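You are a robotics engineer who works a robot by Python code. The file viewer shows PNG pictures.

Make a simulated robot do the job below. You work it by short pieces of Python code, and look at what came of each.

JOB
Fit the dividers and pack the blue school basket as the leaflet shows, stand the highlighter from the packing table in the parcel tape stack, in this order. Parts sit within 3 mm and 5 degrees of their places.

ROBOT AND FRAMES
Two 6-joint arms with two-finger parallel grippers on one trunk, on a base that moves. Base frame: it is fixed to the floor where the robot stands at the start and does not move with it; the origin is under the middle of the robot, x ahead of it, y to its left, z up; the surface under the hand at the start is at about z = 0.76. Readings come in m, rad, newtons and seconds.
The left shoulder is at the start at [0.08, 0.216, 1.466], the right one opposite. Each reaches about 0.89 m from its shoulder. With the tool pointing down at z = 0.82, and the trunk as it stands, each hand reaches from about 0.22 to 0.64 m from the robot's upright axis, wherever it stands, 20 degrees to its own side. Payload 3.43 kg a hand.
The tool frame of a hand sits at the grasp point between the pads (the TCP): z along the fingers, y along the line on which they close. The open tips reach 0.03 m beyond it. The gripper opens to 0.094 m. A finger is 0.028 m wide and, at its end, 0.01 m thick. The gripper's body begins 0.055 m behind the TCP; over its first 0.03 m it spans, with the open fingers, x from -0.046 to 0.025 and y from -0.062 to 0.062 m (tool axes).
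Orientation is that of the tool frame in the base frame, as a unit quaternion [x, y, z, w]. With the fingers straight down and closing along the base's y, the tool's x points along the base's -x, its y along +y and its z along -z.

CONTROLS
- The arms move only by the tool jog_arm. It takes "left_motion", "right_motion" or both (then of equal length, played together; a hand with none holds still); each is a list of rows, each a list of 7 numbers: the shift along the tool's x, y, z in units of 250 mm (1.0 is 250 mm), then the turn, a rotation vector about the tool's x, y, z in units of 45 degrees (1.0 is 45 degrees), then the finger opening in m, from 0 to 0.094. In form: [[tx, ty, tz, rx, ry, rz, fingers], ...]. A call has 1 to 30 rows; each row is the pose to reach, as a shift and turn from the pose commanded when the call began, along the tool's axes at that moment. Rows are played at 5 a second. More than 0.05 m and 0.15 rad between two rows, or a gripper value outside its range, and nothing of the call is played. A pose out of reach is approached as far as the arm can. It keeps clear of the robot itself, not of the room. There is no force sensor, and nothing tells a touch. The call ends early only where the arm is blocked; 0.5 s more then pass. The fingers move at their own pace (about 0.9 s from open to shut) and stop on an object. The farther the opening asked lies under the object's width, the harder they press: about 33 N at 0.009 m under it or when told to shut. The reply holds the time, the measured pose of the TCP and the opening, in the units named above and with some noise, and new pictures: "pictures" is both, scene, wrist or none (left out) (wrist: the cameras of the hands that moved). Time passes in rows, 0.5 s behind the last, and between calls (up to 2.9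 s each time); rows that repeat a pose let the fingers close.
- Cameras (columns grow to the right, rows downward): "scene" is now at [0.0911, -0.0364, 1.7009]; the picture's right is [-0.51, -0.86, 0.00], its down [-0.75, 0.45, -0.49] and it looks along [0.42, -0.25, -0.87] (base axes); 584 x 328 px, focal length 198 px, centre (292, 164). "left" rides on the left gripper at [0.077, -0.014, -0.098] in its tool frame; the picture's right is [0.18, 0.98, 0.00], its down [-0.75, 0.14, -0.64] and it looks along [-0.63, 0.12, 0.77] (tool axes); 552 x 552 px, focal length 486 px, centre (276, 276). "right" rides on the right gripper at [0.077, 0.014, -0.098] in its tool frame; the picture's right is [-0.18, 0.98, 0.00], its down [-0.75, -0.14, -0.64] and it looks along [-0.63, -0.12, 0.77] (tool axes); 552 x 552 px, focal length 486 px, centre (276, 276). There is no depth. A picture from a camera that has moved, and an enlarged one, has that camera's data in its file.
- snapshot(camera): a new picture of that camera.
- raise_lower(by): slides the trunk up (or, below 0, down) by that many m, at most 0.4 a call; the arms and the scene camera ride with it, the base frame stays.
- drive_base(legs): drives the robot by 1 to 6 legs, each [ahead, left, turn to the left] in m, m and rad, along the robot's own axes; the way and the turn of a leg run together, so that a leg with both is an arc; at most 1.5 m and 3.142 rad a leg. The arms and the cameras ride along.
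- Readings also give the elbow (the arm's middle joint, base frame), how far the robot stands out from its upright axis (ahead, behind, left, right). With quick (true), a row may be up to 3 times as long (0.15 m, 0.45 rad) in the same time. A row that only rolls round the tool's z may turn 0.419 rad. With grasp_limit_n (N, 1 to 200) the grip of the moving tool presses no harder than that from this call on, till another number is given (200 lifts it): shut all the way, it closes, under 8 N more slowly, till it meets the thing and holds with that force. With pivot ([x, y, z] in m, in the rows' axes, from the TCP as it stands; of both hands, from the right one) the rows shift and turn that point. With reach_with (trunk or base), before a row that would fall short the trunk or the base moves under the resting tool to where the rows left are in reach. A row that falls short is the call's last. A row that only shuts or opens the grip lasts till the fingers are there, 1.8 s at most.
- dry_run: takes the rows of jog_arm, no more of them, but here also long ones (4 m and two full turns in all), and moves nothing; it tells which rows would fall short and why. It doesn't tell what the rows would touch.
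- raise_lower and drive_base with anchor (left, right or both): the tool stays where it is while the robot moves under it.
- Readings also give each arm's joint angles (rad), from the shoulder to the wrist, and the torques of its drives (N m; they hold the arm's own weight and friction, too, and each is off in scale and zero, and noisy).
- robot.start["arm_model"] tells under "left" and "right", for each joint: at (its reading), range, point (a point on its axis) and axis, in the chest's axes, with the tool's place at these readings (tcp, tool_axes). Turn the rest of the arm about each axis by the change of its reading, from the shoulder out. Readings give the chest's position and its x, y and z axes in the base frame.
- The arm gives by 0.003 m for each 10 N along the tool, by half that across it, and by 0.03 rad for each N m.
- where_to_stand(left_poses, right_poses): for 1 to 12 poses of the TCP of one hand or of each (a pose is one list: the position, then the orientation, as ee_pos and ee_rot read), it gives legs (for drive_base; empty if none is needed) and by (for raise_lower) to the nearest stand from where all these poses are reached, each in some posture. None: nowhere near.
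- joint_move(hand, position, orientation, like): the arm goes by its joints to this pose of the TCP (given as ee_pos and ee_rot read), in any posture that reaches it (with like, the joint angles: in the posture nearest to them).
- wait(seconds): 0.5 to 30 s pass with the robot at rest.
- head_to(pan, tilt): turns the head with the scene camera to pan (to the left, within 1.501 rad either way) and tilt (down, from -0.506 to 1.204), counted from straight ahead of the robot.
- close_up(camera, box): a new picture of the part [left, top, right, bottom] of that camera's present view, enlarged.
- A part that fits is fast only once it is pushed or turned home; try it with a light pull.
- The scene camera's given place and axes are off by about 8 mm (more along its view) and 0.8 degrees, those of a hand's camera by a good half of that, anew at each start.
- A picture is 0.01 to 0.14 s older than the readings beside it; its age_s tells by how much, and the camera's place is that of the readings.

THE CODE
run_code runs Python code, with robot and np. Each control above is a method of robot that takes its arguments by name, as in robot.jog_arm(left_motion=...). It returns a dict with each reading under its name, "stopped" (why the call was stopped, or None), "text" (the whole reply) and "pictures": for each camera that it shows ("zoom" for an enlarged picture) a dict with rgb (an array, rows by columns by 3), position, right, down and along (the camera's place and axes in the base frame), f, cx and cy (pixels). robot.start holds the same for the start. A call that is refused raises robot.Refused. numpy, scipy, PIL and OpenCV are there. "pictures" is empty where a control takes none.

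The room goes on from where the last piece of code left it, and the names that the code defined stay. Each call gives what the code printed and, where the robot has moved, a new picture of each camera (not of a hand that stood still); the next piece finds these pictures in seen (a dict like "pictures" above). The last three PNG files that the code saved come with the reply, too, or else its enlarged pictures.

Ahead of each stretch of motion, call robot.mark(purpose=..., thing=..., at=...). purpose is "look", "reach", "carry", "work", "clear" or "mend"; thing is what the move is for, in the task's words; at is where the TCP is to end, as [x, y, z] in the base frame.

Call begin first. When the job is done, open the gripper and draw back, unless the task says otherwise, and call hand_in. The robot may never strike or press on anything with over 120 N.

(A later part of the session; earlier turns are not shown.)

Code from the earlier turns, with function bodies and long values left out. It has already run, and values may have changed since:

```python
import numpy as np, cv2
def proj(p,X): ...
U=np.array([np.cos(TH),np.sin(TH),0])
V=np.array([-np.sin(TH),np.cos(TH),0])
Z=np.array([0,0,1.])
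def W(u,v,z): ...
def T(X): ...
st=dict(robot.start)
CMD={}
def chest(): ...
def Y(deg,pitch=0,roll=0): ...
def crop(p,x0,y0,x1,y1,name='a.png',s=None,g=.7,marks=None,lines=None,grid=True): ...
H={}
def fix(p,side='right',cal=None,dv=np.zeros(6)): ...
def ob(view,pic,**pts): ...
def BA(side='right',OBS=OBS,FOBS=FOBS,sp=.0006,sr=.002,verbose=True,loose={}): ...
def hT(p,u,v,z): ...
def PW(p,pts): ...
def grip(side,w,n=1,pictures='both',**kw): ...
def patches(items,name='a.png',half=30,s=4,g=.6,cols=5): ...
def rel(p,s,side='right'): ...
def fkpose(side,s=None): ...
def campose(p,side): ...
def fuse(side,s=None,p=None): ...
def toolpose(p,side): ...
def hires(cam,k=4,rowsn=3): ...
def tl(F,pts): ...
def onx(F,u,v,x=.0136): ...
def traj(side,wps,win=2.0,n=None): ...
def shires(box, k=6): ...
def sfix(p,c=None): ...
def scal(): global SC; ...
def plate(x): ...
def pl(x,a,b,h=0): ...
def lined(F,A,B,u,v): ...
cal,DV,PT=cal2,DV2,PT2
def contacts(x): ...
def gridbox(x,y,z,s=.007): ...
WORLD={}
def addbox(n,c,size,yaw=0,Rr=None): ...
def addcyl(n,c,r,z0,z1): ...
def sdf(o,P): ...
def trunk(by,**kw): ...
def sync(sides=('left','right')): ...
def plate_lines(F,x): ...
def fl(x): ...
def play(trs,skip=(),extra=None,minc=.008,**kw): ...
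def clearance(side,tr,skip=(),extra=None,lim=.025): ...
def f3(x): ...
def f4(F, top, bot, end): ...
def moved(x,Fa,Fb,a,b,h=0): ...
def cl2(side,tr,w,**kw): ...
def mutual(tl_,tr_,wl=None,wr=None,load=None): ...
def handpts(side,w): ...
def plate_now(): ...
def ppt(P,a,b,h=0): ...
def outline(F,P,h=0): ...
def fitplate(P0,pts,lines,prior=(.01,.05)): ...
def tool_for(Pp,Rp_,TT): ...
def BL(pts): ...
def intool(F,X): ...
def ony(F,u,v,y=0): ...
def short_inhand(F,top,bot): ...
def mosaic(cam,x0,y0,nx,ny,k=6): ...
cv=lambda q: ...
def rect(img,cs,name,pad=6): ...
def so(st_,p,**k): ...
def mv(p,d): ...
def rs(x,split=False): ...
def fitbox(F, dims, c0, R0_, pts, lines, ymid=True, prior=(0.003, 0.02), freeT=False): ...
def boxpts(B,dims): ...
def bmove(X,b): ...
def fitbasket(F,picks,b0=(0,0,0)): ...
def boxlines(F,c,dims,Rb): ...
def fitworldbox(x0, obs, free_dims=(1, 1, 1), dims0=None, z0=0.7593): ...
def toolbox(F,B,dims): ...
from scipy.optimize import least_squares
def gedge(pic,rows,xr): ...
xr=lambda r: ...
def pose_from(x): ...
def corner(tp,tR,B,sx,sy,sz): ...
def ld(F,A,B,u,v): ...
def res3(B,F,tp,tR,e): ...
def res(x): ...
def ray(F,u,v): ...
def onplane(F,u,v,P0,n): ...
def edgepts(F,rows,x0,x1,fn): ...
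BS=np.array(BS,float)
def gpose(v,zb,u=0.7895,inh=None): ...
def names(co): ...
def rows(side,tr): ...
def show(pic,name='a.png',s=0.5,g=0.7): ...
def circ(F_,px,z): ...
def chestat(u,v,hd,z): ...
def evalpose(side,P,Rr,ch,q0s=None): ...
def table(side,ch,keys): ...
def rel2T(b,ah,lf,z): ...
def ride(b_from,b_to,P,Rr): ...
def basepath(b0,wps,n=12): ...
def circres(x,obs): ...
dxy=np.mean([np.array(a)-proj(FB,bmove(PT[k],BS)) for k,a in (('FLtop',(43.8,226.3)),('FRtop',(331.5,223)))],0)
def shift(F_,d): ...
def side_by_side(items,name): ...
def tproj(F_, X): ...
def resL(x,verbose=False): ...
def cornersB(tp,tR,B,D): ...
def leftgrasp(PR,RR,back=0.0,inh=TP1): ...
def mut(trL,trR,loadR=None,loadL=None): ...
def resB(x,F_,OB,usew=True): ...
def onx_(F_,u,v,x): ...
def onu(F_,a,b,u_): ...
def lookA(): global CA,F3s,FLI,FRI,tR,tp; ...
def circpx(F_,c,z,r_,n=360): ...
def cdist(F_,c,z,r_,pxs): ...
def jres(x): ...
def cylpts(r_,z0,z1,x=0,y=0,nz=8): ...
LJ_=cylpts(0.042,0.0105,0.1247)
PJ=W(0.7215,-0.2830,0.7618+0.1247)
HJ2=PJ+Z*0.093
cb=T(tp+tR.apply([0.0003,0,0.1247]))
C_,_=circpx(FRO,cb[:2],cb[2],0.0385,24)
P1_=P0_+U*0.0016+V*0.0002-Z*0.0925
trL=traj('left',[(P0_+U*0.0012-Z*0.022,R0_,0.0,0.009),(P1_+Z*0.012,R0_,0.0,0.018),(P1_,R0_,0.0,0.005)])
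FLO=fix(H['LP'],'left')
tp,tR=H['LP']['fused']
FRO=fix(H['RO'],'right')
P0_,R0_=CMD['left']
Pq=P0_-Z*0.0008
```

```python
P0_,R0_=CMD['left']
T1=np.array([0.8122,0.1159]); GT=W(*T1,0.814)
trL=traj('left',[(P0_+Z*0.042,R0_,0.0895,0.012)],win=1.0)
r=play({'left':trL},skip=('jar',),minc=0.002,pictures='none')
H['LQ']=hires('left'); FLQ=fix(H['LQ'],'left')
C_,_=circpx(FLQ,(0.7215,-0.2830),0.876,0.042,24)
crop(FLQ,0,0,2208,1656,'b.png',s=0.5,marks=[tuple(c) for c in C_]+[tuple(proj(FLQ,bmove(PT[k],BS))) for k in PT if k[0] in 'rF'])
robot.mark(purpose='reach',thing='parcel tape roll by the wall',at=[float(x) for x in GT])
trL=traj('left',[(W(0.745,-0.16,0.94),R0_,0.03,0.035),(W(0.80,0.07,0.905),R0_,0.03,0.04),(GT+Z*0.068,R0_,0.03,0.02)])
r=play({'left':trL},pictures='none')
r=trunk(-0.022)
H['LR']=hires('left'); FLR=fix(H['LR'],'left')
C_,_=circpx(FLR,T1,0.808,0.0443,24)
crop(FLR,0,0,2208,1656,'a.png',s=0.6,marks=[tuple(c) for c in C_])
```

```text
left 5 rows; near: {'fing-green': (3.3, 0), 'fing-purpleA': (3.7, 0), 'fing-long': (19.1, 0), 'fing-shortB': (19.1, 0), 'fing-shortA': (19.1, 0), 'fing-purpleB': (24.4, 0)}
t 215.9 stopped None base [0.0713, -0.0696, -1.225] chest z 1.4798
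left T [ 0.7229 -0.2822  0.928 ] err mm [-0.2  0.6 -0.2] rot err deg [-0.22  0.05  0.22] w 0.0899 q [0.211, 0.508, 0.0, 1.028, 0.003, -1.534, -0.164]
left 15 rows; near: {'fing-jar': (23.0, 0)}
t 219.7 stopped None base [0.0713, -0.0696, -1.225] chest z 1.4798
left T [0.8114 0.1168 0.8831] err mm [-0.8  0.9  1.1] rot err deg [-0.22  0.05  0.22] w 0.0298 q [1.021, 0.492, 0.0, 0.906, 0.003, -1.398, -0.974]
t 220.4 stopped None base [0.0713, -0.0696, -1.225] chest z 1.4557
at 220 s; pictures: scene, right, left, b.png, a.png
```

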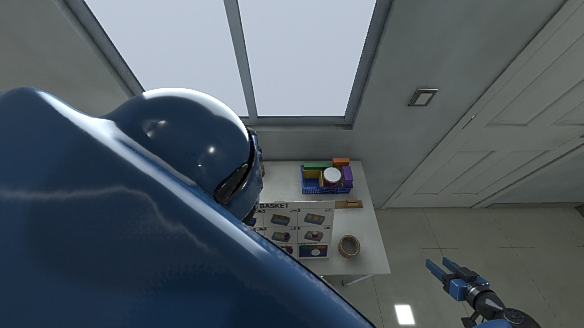

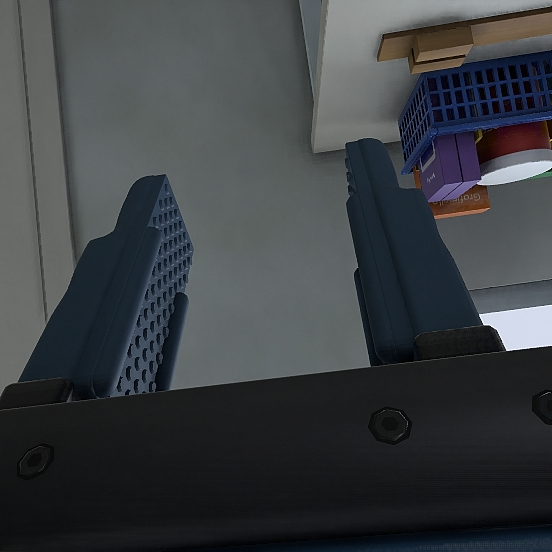

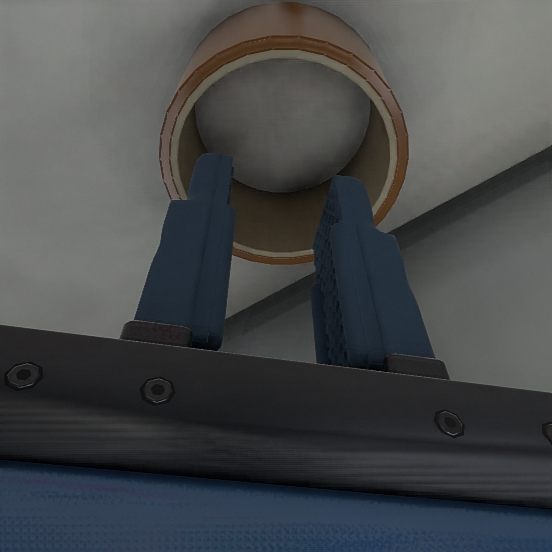

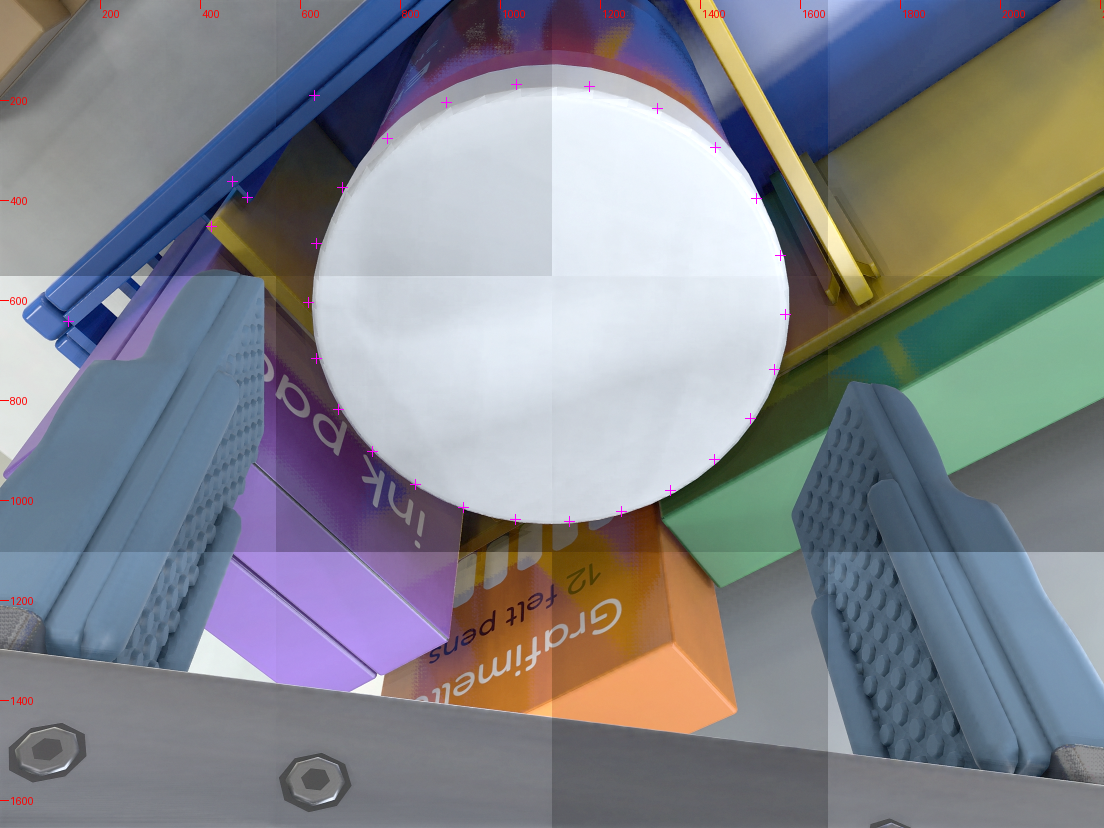

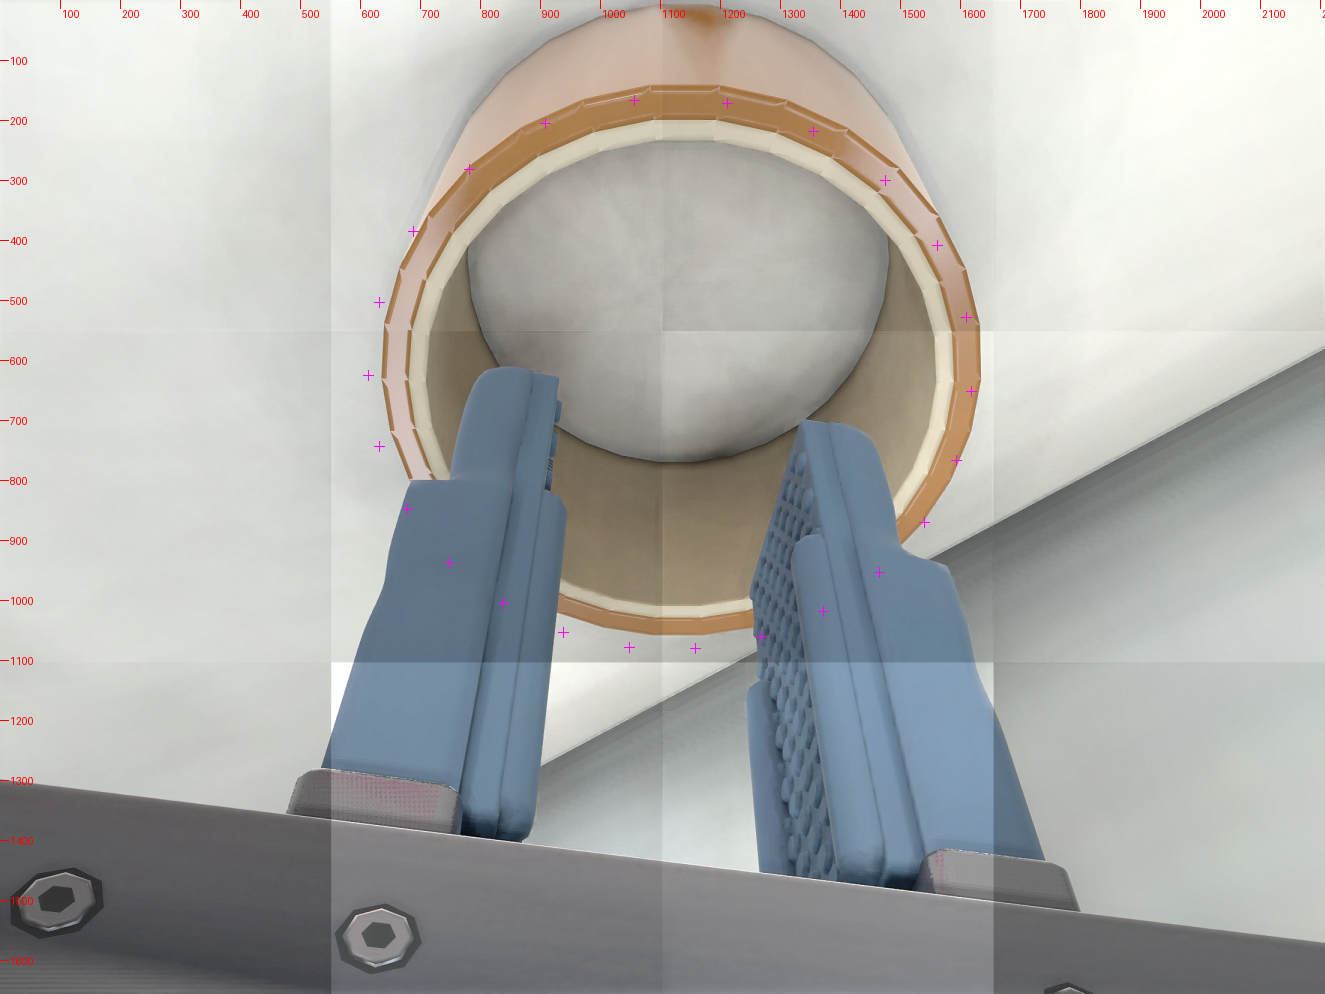

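```python
def fittape(F_,to,ti,bi,bo,c0,zb=0.7593):
    def rs(x):
        return np.r_[cdist(F_,x[:2],x[2],x[3],np.array(to,float)),cdist(F_,x[:2],x[2],x[4],np.array(ti,float)),cdist(F_,x[:2],zb,x[4],np.array(bi,float)),cdist(F_,x[:2],zb,x[3],np.array(bo,float)) if bo else []]
    s_=least_squares(rs,[c0[0],c0[1],zb+0.048,0.0443,0.0377],x_scale=0.001,diff_step=1e-4); print(s_.x.round(4),s_.fun.round(1)); return s_.x
TA1=fittape(FLR,[(637,600),(1140,142),(1633,600),(1130,1058),(780,282),(1495,282)],[(713,600),(1140,233),(1560,600),(1130,1008)],[(779,440),(1130,770),(1482,440),(930,712)],[(1130,6),(845,120),(1420,125)],T1)
tp,tR=H['LR']['fused']; print(T(tp),T(CMD['left'][0]))
```

```text
[0.8116 0.1181 0.8068 0.0439 0.0375] [-0.1 -0.1  0.  -0.1 -0.1 -0.1 -0.2 -0.2  0.1 -0.2  0.2 -0.1  0.2  0.2
  0.2  0.3 -0.1]
[0.8107 0.1157 0.8593] [0.8102 0.1158 0.8597]
at 220 s; pictures: none, as the robot has not moved
```

```python
P0_,R0_=CMD['left']; tgt=W(TA1[0],TA1[1],TA1[2]+0.0068); P1_=P0_+(tgt-tp)+U*0.0005
trL=traj('left',[(P0_+(P1_-P0_)*np.array([1,1,0.4]),R0_,0.03,0.012),(P1_,R0_,0.03,0.012)],win=1.0)
r=play({'left':trL},skip=('tape1',),pictures='none')
H['LS']=hires('left'); tp,tR=H['LS']['fused']
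print('tape top in tool',tR.inv().apply(W(*TA1[:3])-tp).round(4))
r=play({'left':[(P1_,R0_,0.060)]},skip=('tape1',),grasp_limit_n=25)
print(r['text'][:400])
H['LT']=hires('left'); FLT=fix(H['LT'],'left'); show(H['LT'],'a.png',0.6)
```

```text
left 5 rows; near: {'fing-table': (24.6, 4)}
t 221.7 stopped None base [0.0713, -0.0696, -1.225] chest z 1.4576
left T [0.8118 0.1174 0.8142] err mm [ 0.1 -0.7  0.3] rot err deg [ 0.01 -0.13  0.08] w 0.0298 q [1.025, 0.592, 0.0, 0.583, 0.005, -1.176, -0.977]
tape top in tool [0.0003 0.0004 0.0079]
left 1 rows; near: {'fing-table': (24.5, 0)}
t 226.9 stopped None base [0.0713, -0.0696, -1.225] chest z 1.4576
left T [0.8119 0.1173 0.8141] err mm [ 0.3 -0.8  0.2] rot err deg [ 0.12 -0.15  0.08] w 0.0533 q [1.023, 0.593, 0.0, 0.579, 0.003, -1.173, -0.977]
t: 226.9
left_ee_pos: [0.8015, -0.175, 0.8141]
left_ee_rot: [0.554, 0.832, -0.001, 0.0]
left_width: 0.0533
left_joint angles: [1.023, 0.593, 0.0, 0.579, 0.003, -1.173, -0.977]
left_joint torques: [-0.68, 17.31, 0.37, 6.68, -0.03, -0.12, 0.1]
left_elbow: [0.5296, -0.1191, 1.1761]
right_ee_pos: [0.0657, -0.6238, 0.9936]
right_ee_rot: [0.126, 0.915, -0.051, 0.379]
right_width: 0.0494
right_joint angl
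at 228 s; pictures: scene, left, a.png
```

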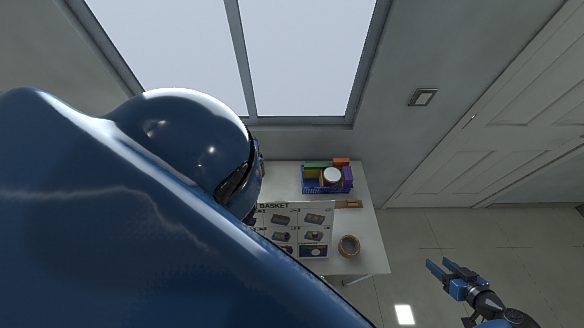

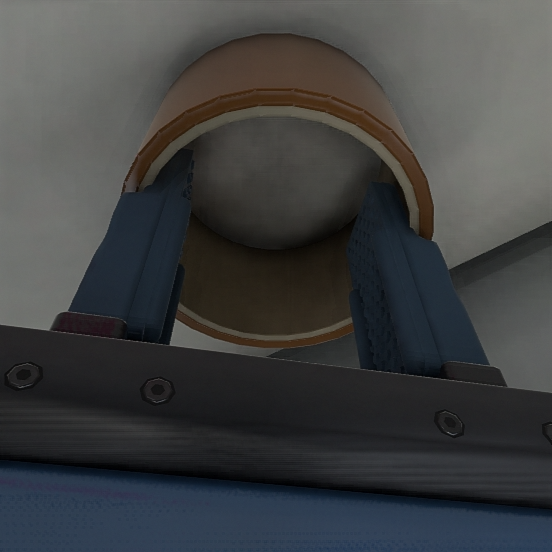

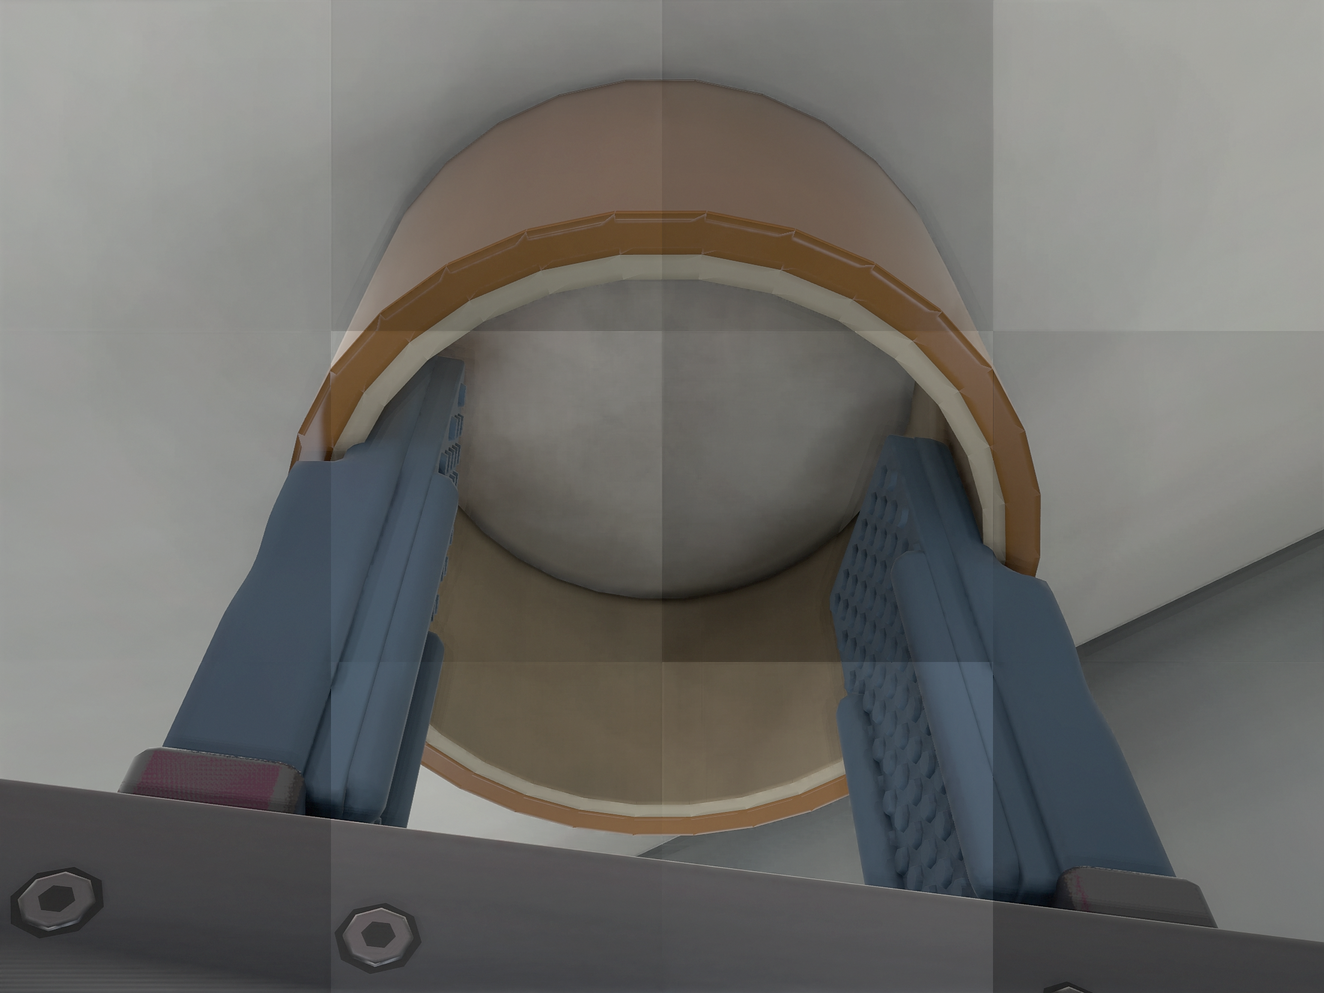

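```python
P0_,R0_=CMD['left']; WORLD.pop('tape1')
robot.mark(purpose='carry',thing='parcel tape roll into the left compartment',at=[float(x) for x in W(0.722,-0.184,0.817)])
r=play({'left':traj('left',[(P0_+Z*0.02,R0_,0.060,0.007)],win=1.0)},pictures='none')
H['LU']=hires('left'); FLU=fix(H['LU'],'left')
side_by_side([(FLT,(400,0,1850,1450),0.55),(FLU,(400,0,1850,1450),0.55)],'a.png')
```

```text
left 4 rows; near: {}
t 229.5 stopped None base [0.0713, -0.0696, -1.225] chest z 1.4576
left T [0.8136 0.1182 0.8348] err mm [1.9 0.  0.9] rot err deg [-0.11 -0.1   0.08] w 0.0533 q [1.025, 0.541, 0.0, 0.744, 0.003, -1.286, -0.977]
at 231 s; pictures: scene, left, a.png
```

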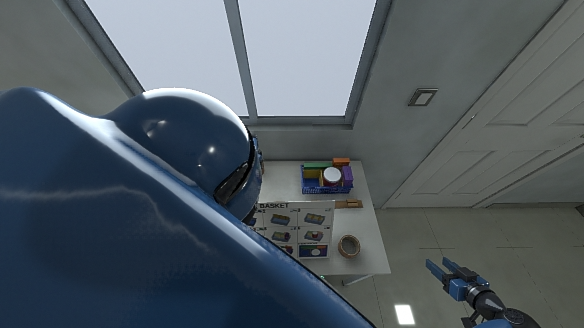

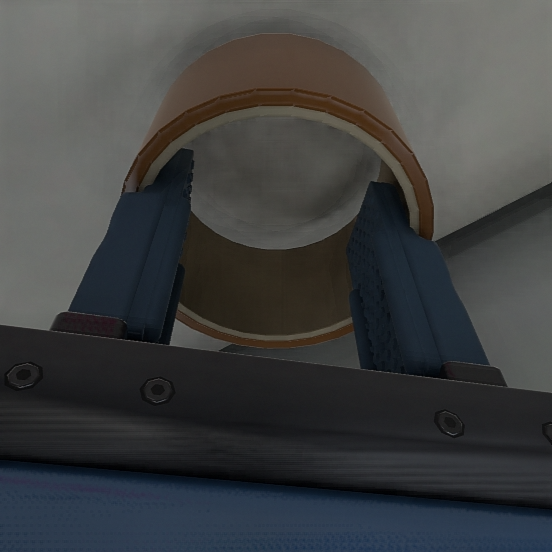

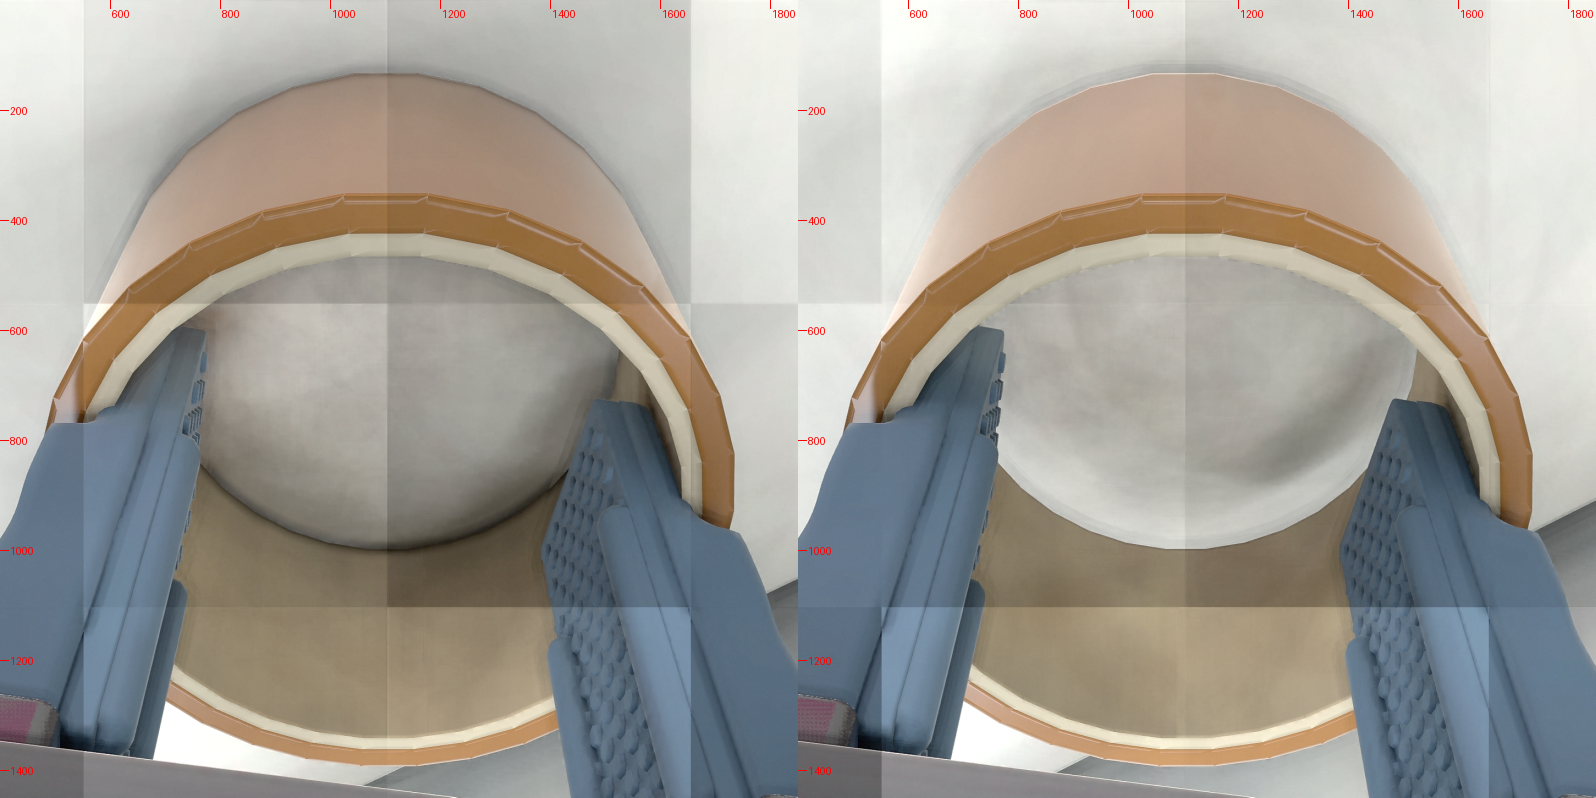

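```python
def ring_inhand(F_,to,ti,bi,bo):
    def tc(c,z,r_,pxs):
        a=np.linspace(0,2*np.pi,720,endpoint=False); X=F_['tp']+F_['tq'].apply(np.c_[c[0]+r_*np.cos(a),c[1]+r_*np.sin(a),np.full(720,z)])
        d=X-F_['position']; zz=d@F_['along']; C_=np.c_[F_['cx']+F_['f']*(d@F_['right'])/zz,F_['cy']+F_['f']*(d@F_['down'])/zz]; out=[]
        for p_ in np.array(pxs,float):
            i=np.linalg.norm(C_-p_,axis=1).argmin(); t=C_[(i+1)%720]-C_[i-1]; t/=np.linalg.norm(t); out.append(t[0]*(p_[1]-C_[i][1])-t[1]*(p_[0]-C_[i][0]))
        return out
    rs=lambda x:np.r_[tc(x[:2],x[2],0.0439,to),tc(x[:2],x[2],0.0375,ti),tc(x[3:5],x[2]+0.0475,0.0375,bi),tc(x[3:5],x[2]+0.0475,0.0439,bo)]
    s_=least_squares(rs,[0,0,0.008,0,0],x_scale=0.001,diff_step=None); print(s_.x.round(4),s_.fun.round(1)); return s_.x
RT1=ring_inhand(FLU,[(1100,351),(1734,870),(1100,1391),(500,730)],[(1100,465),(1640,880),(1100,1341)],[(1105,998),(1524,680),(800,878)],[(1100,132),(745,275),(1460,268)])
LT_=cylpts(0.0439,RT1[2],RT1[2]+0.0475)
P0_,R0_=CMD['left']
PT1=W(0.7220,-0.1840,0.7618+0.0475+RT1[2])-R0_.apply([RT1[3],RT1[4],0]); HT1=PT1+Z*0.092
trL=traj('left',[(W(0.785,0.08,0.89),R0_,0.06,0.03),(W(0.725,-0.04,0.925),R0_,0.06,0.038),(HT1+Z*0.012+V*0.012-U*0.003,R0_,0.06,0.03),(HT1,R0_,0.06,0.008)])
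r=play({'left':trL},extra=LT_)
H['LV']=hires('left'); FLV=fix(H['LV'],'left'); tp,tR=H['LV']['fused']
print('bottom',T(tp+tR.apply([RT1[3],RT1[4],RT1[2]+0.0475])))
crop(FLV,0,0,2208,1656,'a.png',s=0.6,marks=[tuple(proj(FLV,bmove(PT[k],BS))) for k in PT if k[0] in 'rF'])
```

```text
[0.0006 0.     0.0068 0.0009 0.0002] [-1.6  1.2  1.4  0.8  1.9 -0.4  0.1 -0.2 -2.5 -1.4  0.4 -1.7  0.2]
left 15 rows; near: {'load-green': (10.3, 14), 'load-jar': (12.0, 14), 'load-long': (12.4, 14), 'load-shortB': (12.6, 14), 'fing-green': (18.7, 14), 'load-bL': (19.7, 14), 'load-bfront': (19.8, 14), 'fing-jar': (21.1, 14)}
t 236.0 stopped None base [0.0713, -0.0696, -1.225] chest z 1.4576
left T [ 0.7234 -0.1859  0.9067] err mm [ 1.  -1.1 -1.4] rot err deg [ 0.01 -0.13  0.08] w 0.0536 q [0.375, 0.33, 0.0, 1.316, 0.003, -1.644, -0.328]
bottom [ 0.7219 -0.1848  0.8532]
at 237 s; pictures: scene, left, a.png
```

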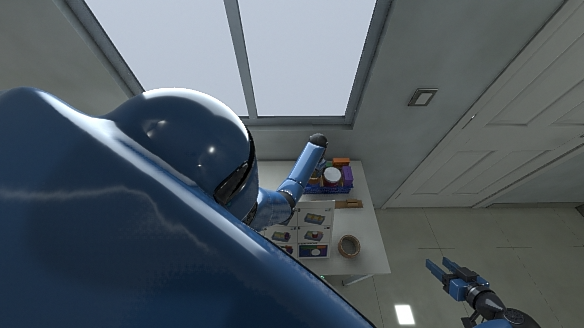

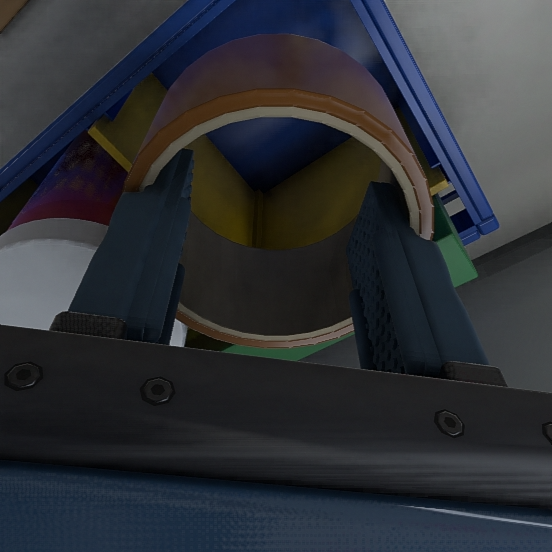

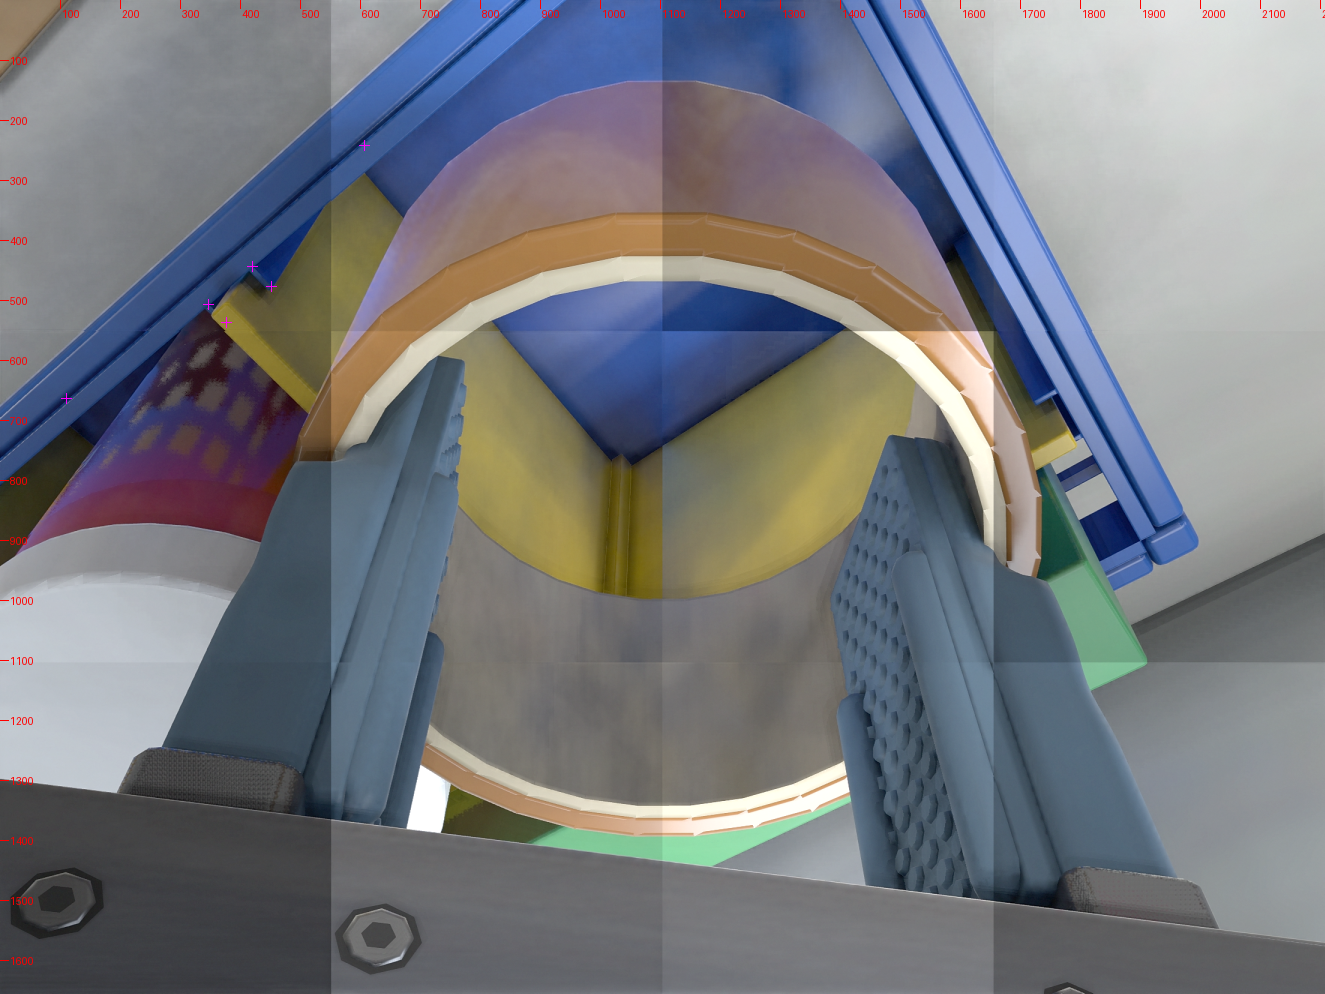

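```python
print('left wall',hT(FLV,1425,30,0.8338),hT(FLV,1760,655,0.8338),'front',hT(FLV,925,0,0.8338),'shortB',hT(FLV,378,490,0.8415))
P0_,R0_=CMD['left']; P1_=P0_+U*0.0006+V*0.0007-Z*0.0914
trL=traj('left',[(P0_+U*0.0005+V*0.0007-Z*0.024,R0_,0.06,0.008),(P1_+Z*0.012,R0_,0.06,0.018),(P1_,R0_,0.06,0.005)])
r=play({'left':trL},minc=0.002,pictures='none')
H['LW']=hires('left'); FLV=fix(H['LW'],'left'); tp,tR=H['LW']['fused']
print('bottom',T(tp+tR.apply([RT1[3],RT1[4],RT1[2]+0.0475])),st['left_joint torques'])
crop(FLV,0,0,2208,1656,'a.png',s=0.6,marks=[tuple(proj(FLV,bmove(PT[k],BS))) for k in PT if k[0] in 'rF'])
```

```text
left wall [ 0.6993 -0.1362  0.8338] [ 0.7678 -0.1371  0.8338] front [ 0.6735 -0.1679  0.8338] shortB [ 0.674  -0.2318  0.8415]
left 11 rows; near: {'body-jar': (3.5, 9), 'fing-long': (4.5, 9), 'body-green': (4.8, 10), 'fing-bfront': (5.3, 6), 'fing-bL': (6.4, 9), 'fing-shortB': (7.2, 6), 'fing-green': (10.4, 10), 'fing-jar': (19.6, 8)}
t 241.6 stopped None base [0.0713, -0.0696, -1.225] chest z 1.4577
left T [ 0.7234 -0.1828  0.8172] err mm [0.4 1.3 0.5] rot err deg [-0.02 -0.24  0.08] w 0.0536 q [0.38, 0.393, 0.0, 0.932, 0.003, -1.321, -0.333]
bottom [ 0.7232 -0.1825  0.7635] [-1.08, 13.02, 0.41, 6.24, -0.15, 0.06, 0.16]
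at 243 s; pictures: scene, left, a.png
```

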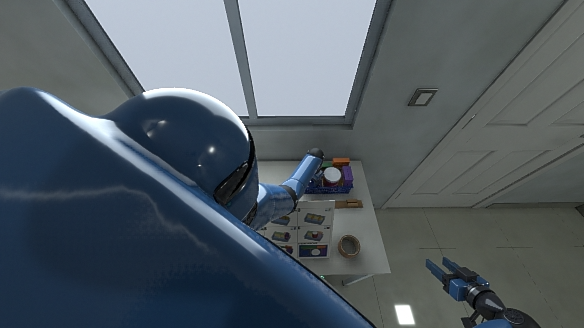

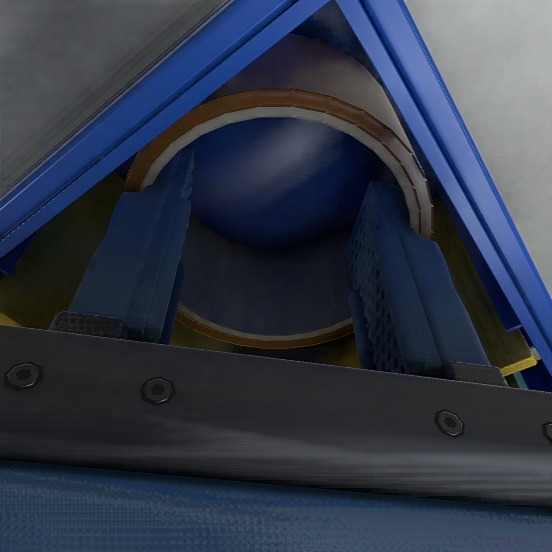

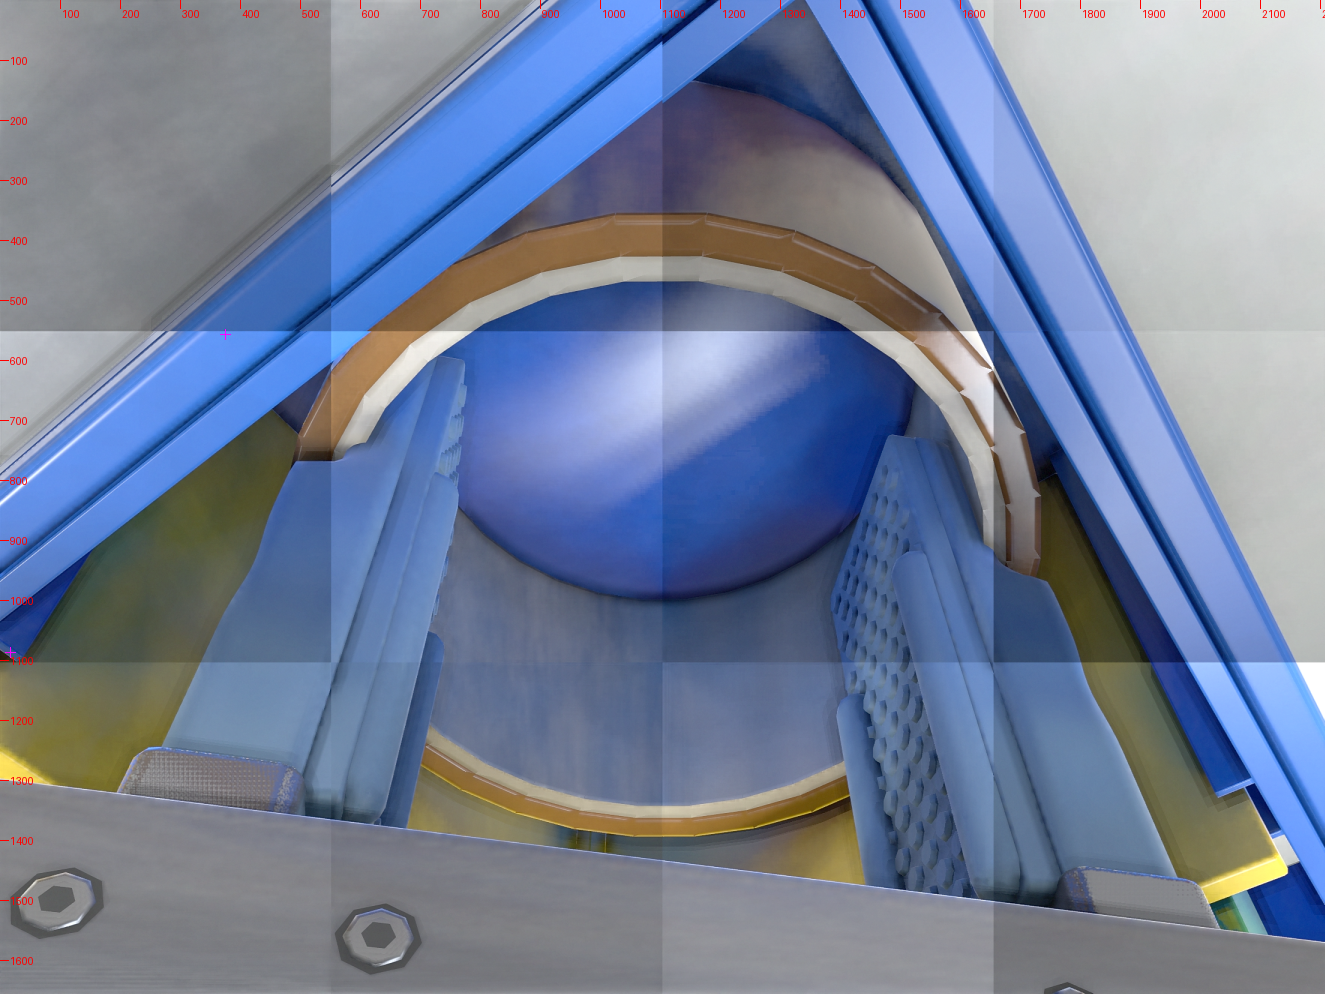

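```python
print('front',hT(FLV,1160,132,0.8338),hT(FLV,10,1032,0.8338),'left',hT(FLV,1355,20,0.8338),hT(FLV,2088,1305,0.8338))
print('rib',hT(FLV,30,1098,0.834),T(bmove(PT['r1a'],BS)))
print(T(H['LW']['tcp'][0]),T(tp))
```

```text
front [ 0.6752 -0.1449  0.8338] [ 0.6754 -0.2264  0.8338] left [ 0.6764 -0.1361  0.8338] [ 0.7686 -0.1363  0.8338]
rib [ 0.679  -0.2296  0.834 ] [ 0.678  -0.2292  0.8343]
[ 0.7234 -0.1828  0.8172] [ 0.7235 -0.1831  0.8178]
at 243 s; pictures: none, as the robot has not moved
```

```python
P0_,R0_=CMD['left']; Pq=P0_-V*0.0012-Z*0.0012
r=play({'left':[(P0_-V*0.0012,R0_,0.06),(Pq,R0_,0.06),(Pq,R0_,0.06)]},minc=0.001,pictures='none')
robot.mark(purpose='clear',thing='parcel tape roll',at=[float(x) for x in Pq+Z*0.08])
r=play({'left':[(Pq,R0_,0.034)]},minc=0.001,pictures='none')
r=play({'left':traj('left',[(Pq+Z*0.085,R0_,0.034,0.018)])},minc=0.001,pictures='none')
H['LX']=hires('left'); FLX=fix(H['LX'],'left')
C_,_=circpx(FLX,(0.7220,-0.1840),0.8093,0.0439,24); C2_,_=circpx(FLX,(0.7220,-0.1840),0.8093,0.0375,24)
crop(FLX,0,0,2208,1656,'a.png',s=0.6,marks=[tuple(c) for c in np.r_[C_,C2_]]+[tuple(proj(FLX,bmove(PT[k],BS))) for k in PT if k[0] in 'rF'])
addcyl('tapeA',(0.722,-0.184),0.044,0.7618,0.8093)
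T2=np.array([0.3975,-0.3255]); RT=Y(-30); GT2=W(*T2,0.8136)
WORLD.pop('tape2'); addcyl('tape2',T2,0.044,0.7593,0.8068)
trL=traj('left',[(W(0.70,-0.25,0.945),Y(-47),0.034,0.035,0.1),(W(0.61,-0.375,0.93),Y(-45),0.034,0.04,0.1),(W(0.46,-0.365,0.89),Y(-35),0.034,0.04,0.1),(GT2+Z*0.055+W(0.008,-0.005,0),RT,0.03,0.03,0.1),(GT2+Z*0.045,RT,0.03,0.012)])
play({'left':trL},dry=True)
print(mut(trL,[(*CMD['right'],0.05)]*len(trL)))
```

```text
left 3 rows; near: {'body-jar': (2.6, 0), 'body-green': (3.6, 1), 'fing-long': (4.5, 1), 'fing-bfront': (5.3, 0), 'fing-shortB': (6.0, 0), 'fing-bL': (7.6, 0), 'fing-green': (10.4, 1), 'fing-jar': (18.4, 0)}
t 245.7 stopped None base [0.0713, -0.0696, -1.223] chest z 1.4566
left T [ 0.7218 -0.1837  0.8184] err mm [-1.2  1.6  2.9] rot err deg [-0.02 -0.24  0.08] w 0.0536 q [0.379, 0.396, 0.0, 0.923, 0.003, -1.318, -0.332]
left 1 rows; near: {'body-jar': (2.6, 0), 'body-green': (3.6, 0), 'fing-long': (13.9, 0), 'fing-bfront': (14.8, 0), 'fing-shortB': (14.9, 0), 'fing-bL': (16.5, 0), 'fing-green': (19.9, 0), 'fing-jar': (24.3, 0)}
t 247.0 stopped None base [0.0713, -0.0696, -1.225] chest z 1.4554
left T [ 0.7237 -0.1842  0.8157] err mm [0.7 1.1 0.2] rot err deg [ 0.12 -0.15  0.08] w 0.0334 q [0.379, 0.4, 0.0, 0.915, 0.003, -1.312, -0.332]
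left 7 rows; near: {'body-jar': (2.6, 0), 'body-green': (8.3, 0), 'fing-long': (13.9, 0), 'fing-bfront': (14.8, 0), 'fing-shortB': (14.9, 0), 'fing-bL': (16.5, 0), 'fing-green': (19.9, 0), 'fing-jar': (24.3, 0)}
t 248.7 stopped None base [0.0713, -0.0696, -1.225] chest z 1.4554
left T [ 0.7231 -0.1848  0.9   ] err mm [ 0.1  0.5 -0.5] rot err deg [ 0.12 -0.15  0.08] w 0.0334 q [0.377, 0.332, 0.0, 1.29, 0.003, -1.62, -0.328]
left 16 rows; near: {'fing-jar': (13.2, 1), 'fing-tape2': (21.8, 15)}
16 rows; DRY: every row is in reach
left rows 16 ik err 0.0 mm, joint margin 0.28, arm axis-leaflet 0.097 qmin [-0.46  0.05  0.    1.24 -0.   -1.73 -0.31] qmax [ 0.36  0.43  0.    1.53  0.   -1.59  0.8 ]
[464. 446. 421. 390. 354. 318. 283. 250. 219. 190. 166. 153. 151. 152.
 152. 152.]
at 249 s; pictures: scene, left, a.png
```

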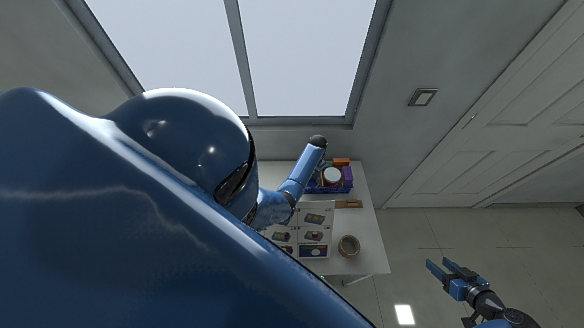

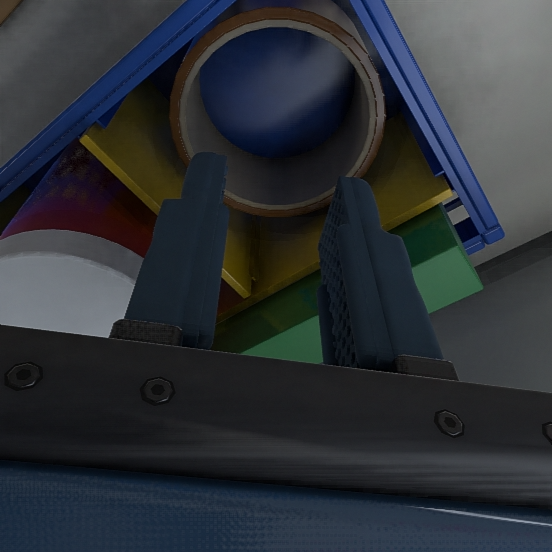

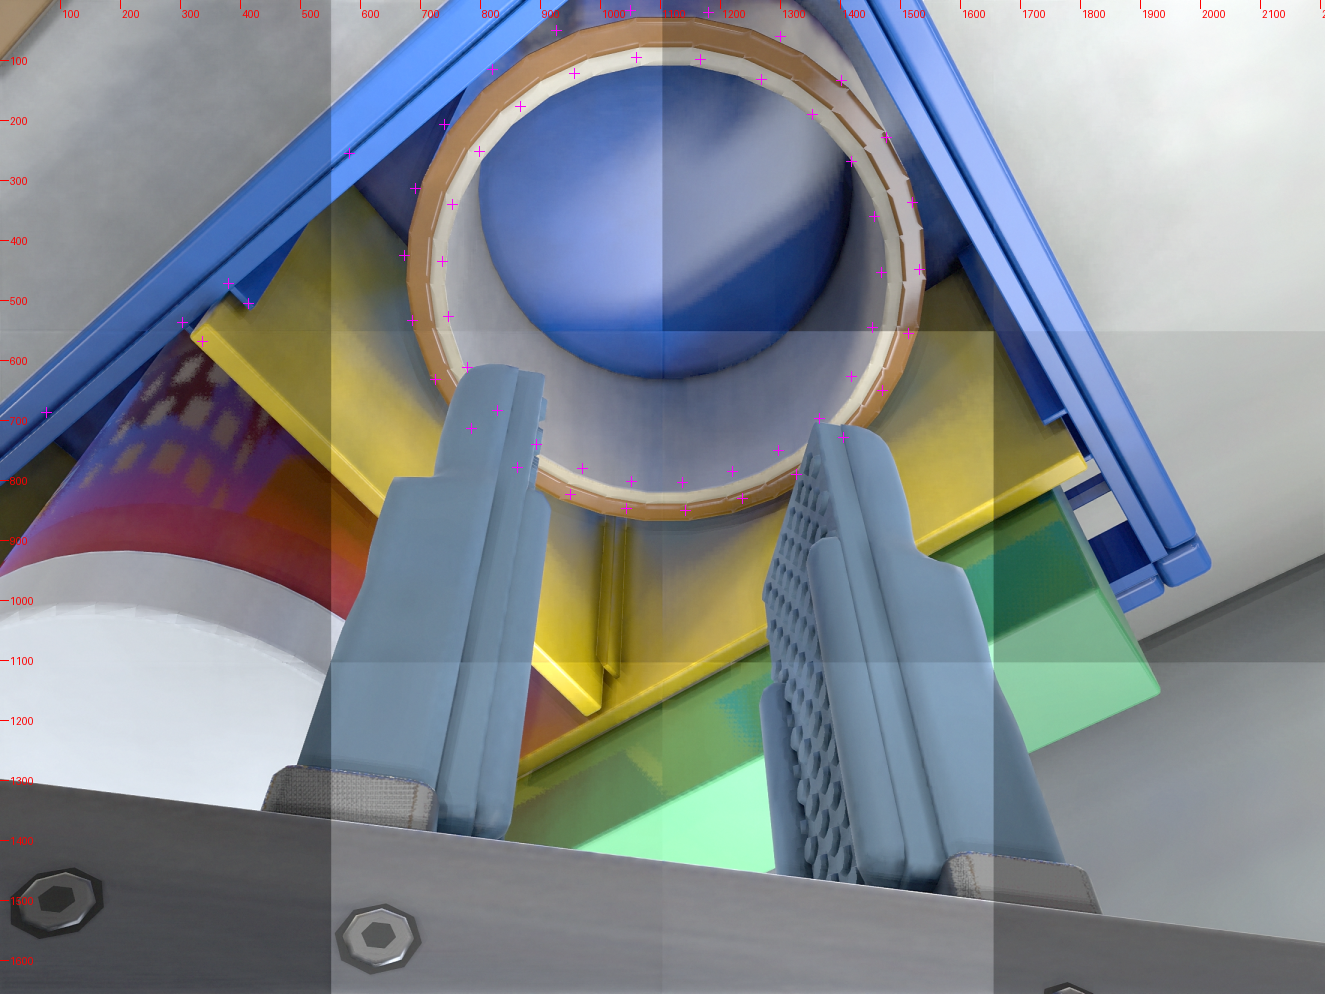

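```python
TAa=fittape(FLX,[(679,450),(1110,28),(1541,450),(1110,866)],[(745,450),(1110,108),(1477,450),(1110,820)],[(799,320),(1110,632),(1422,320)],[],(0.722,-0.184),zb=0.7618)
print('front',hT(FLX,915,0,0.8338),hT(FLX,390,478,0.8338),'left',hT(FLX,1420,40,0.8338),hT(FLX,1778,686,0.8338))
print('shortB +v top edge',hT(FLX,338,535,0.8415),hT(FLX,1002,1175,0.8415),'-v',hT(FLX,319,560,0.8415),hT(FLX,975,1194,0.8415))
print('long front top',hT(FLX,1800,755,0.8415),hT(FLX,880,1268,0.8415))
print('floor: long',hT(FLX,1590,452,0.7618),'short',hT(FLX,590,310,0.7618))
```

```text
[ 0.7237 -0.1843  0.8093  0.0443  0.0379] [ 0.1  0.  -0.1 -0.  -0.1 -0.1 -0.   0.   0.1 -0.1  0.2]
front [ 0.6734 -0.1666  0.8338] [ 0.675  -0.2292  0.8338] left [ 0.6988 -0.1364  0.8338] [ 0.7678 -0.1365  0.8338]
shortB +v top edge [ 0.675  -0.2327  0.8415] [ 0.7688 -0.232   0.8415] -v [ 0.6755 -0.2359  0.8415] [ 0.7693 -0.2363  0.8415]
long front top [ 0.7708 -0.1378  0.8415] [ 0.772  -0.2527  0.8415]
floor: long [ 0.77   -0.1426  0.7618] short [ 0.683  -0.2327  0.7618]
at 249 s; pictures: none, as the robot has not moved
```

```python
robot.mark(purpose='reach',thing='second parcel tape roll',at=[float(x) for x in GT2])
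trL=traj('left',[(W(0.718,-0.205,0.935),Y(-47),0.034,0.025,0.1),(W(0.68,-0.30,0.95),Y(-47),0.034,0.04,0.1),(W(0.60,-0.375,0.93),Y(-45),0.034,0.04,0.1),(W(0.46,-0.365,0.89),Y(-35),0.034,0.04,0.1),(GT2+Z*0.055+W(0.008,-0.005,0),RT,0.034,0.03,0.1),(GT2+Z*0.045,RT,0.034,0.012)])
r=play({'left':trL},pictures='none')
H['LY']=hires('left'); FLY=fix(H['LY'],'left')
C_,_=circpx(FLY,T2,0.8068,0.0439,24)
crop(FLY,0,0,2208,1656,'a.png',s=0.6,marks=[tuple(c) for c in C_])
q=shires((236,150,356,204)); FB4=sfix(q); SF4=shift(FB4,dxy); show(q,'b.png',1.6,0.8)
```

```text
left 17 rows; near: {'fing-jar': (20.8, 1), 'fing-tape2': (21.8, 16)}
t 252.5 stopped None base [0.0713, -0.0696, -1.225] chest z 1.4554
left T [ 0.3986 -0.3252  0.8565] err mm [ 1.1  0.3 -2.1] rot err deg [ 0.1  -0.12  0.13] w 0.0334 q [-0.459, 0.056, 0.0, 1.52, -0.003, -1.578, 0.801]
at 253 s; pictures: scene, left, a.png, b.png
```

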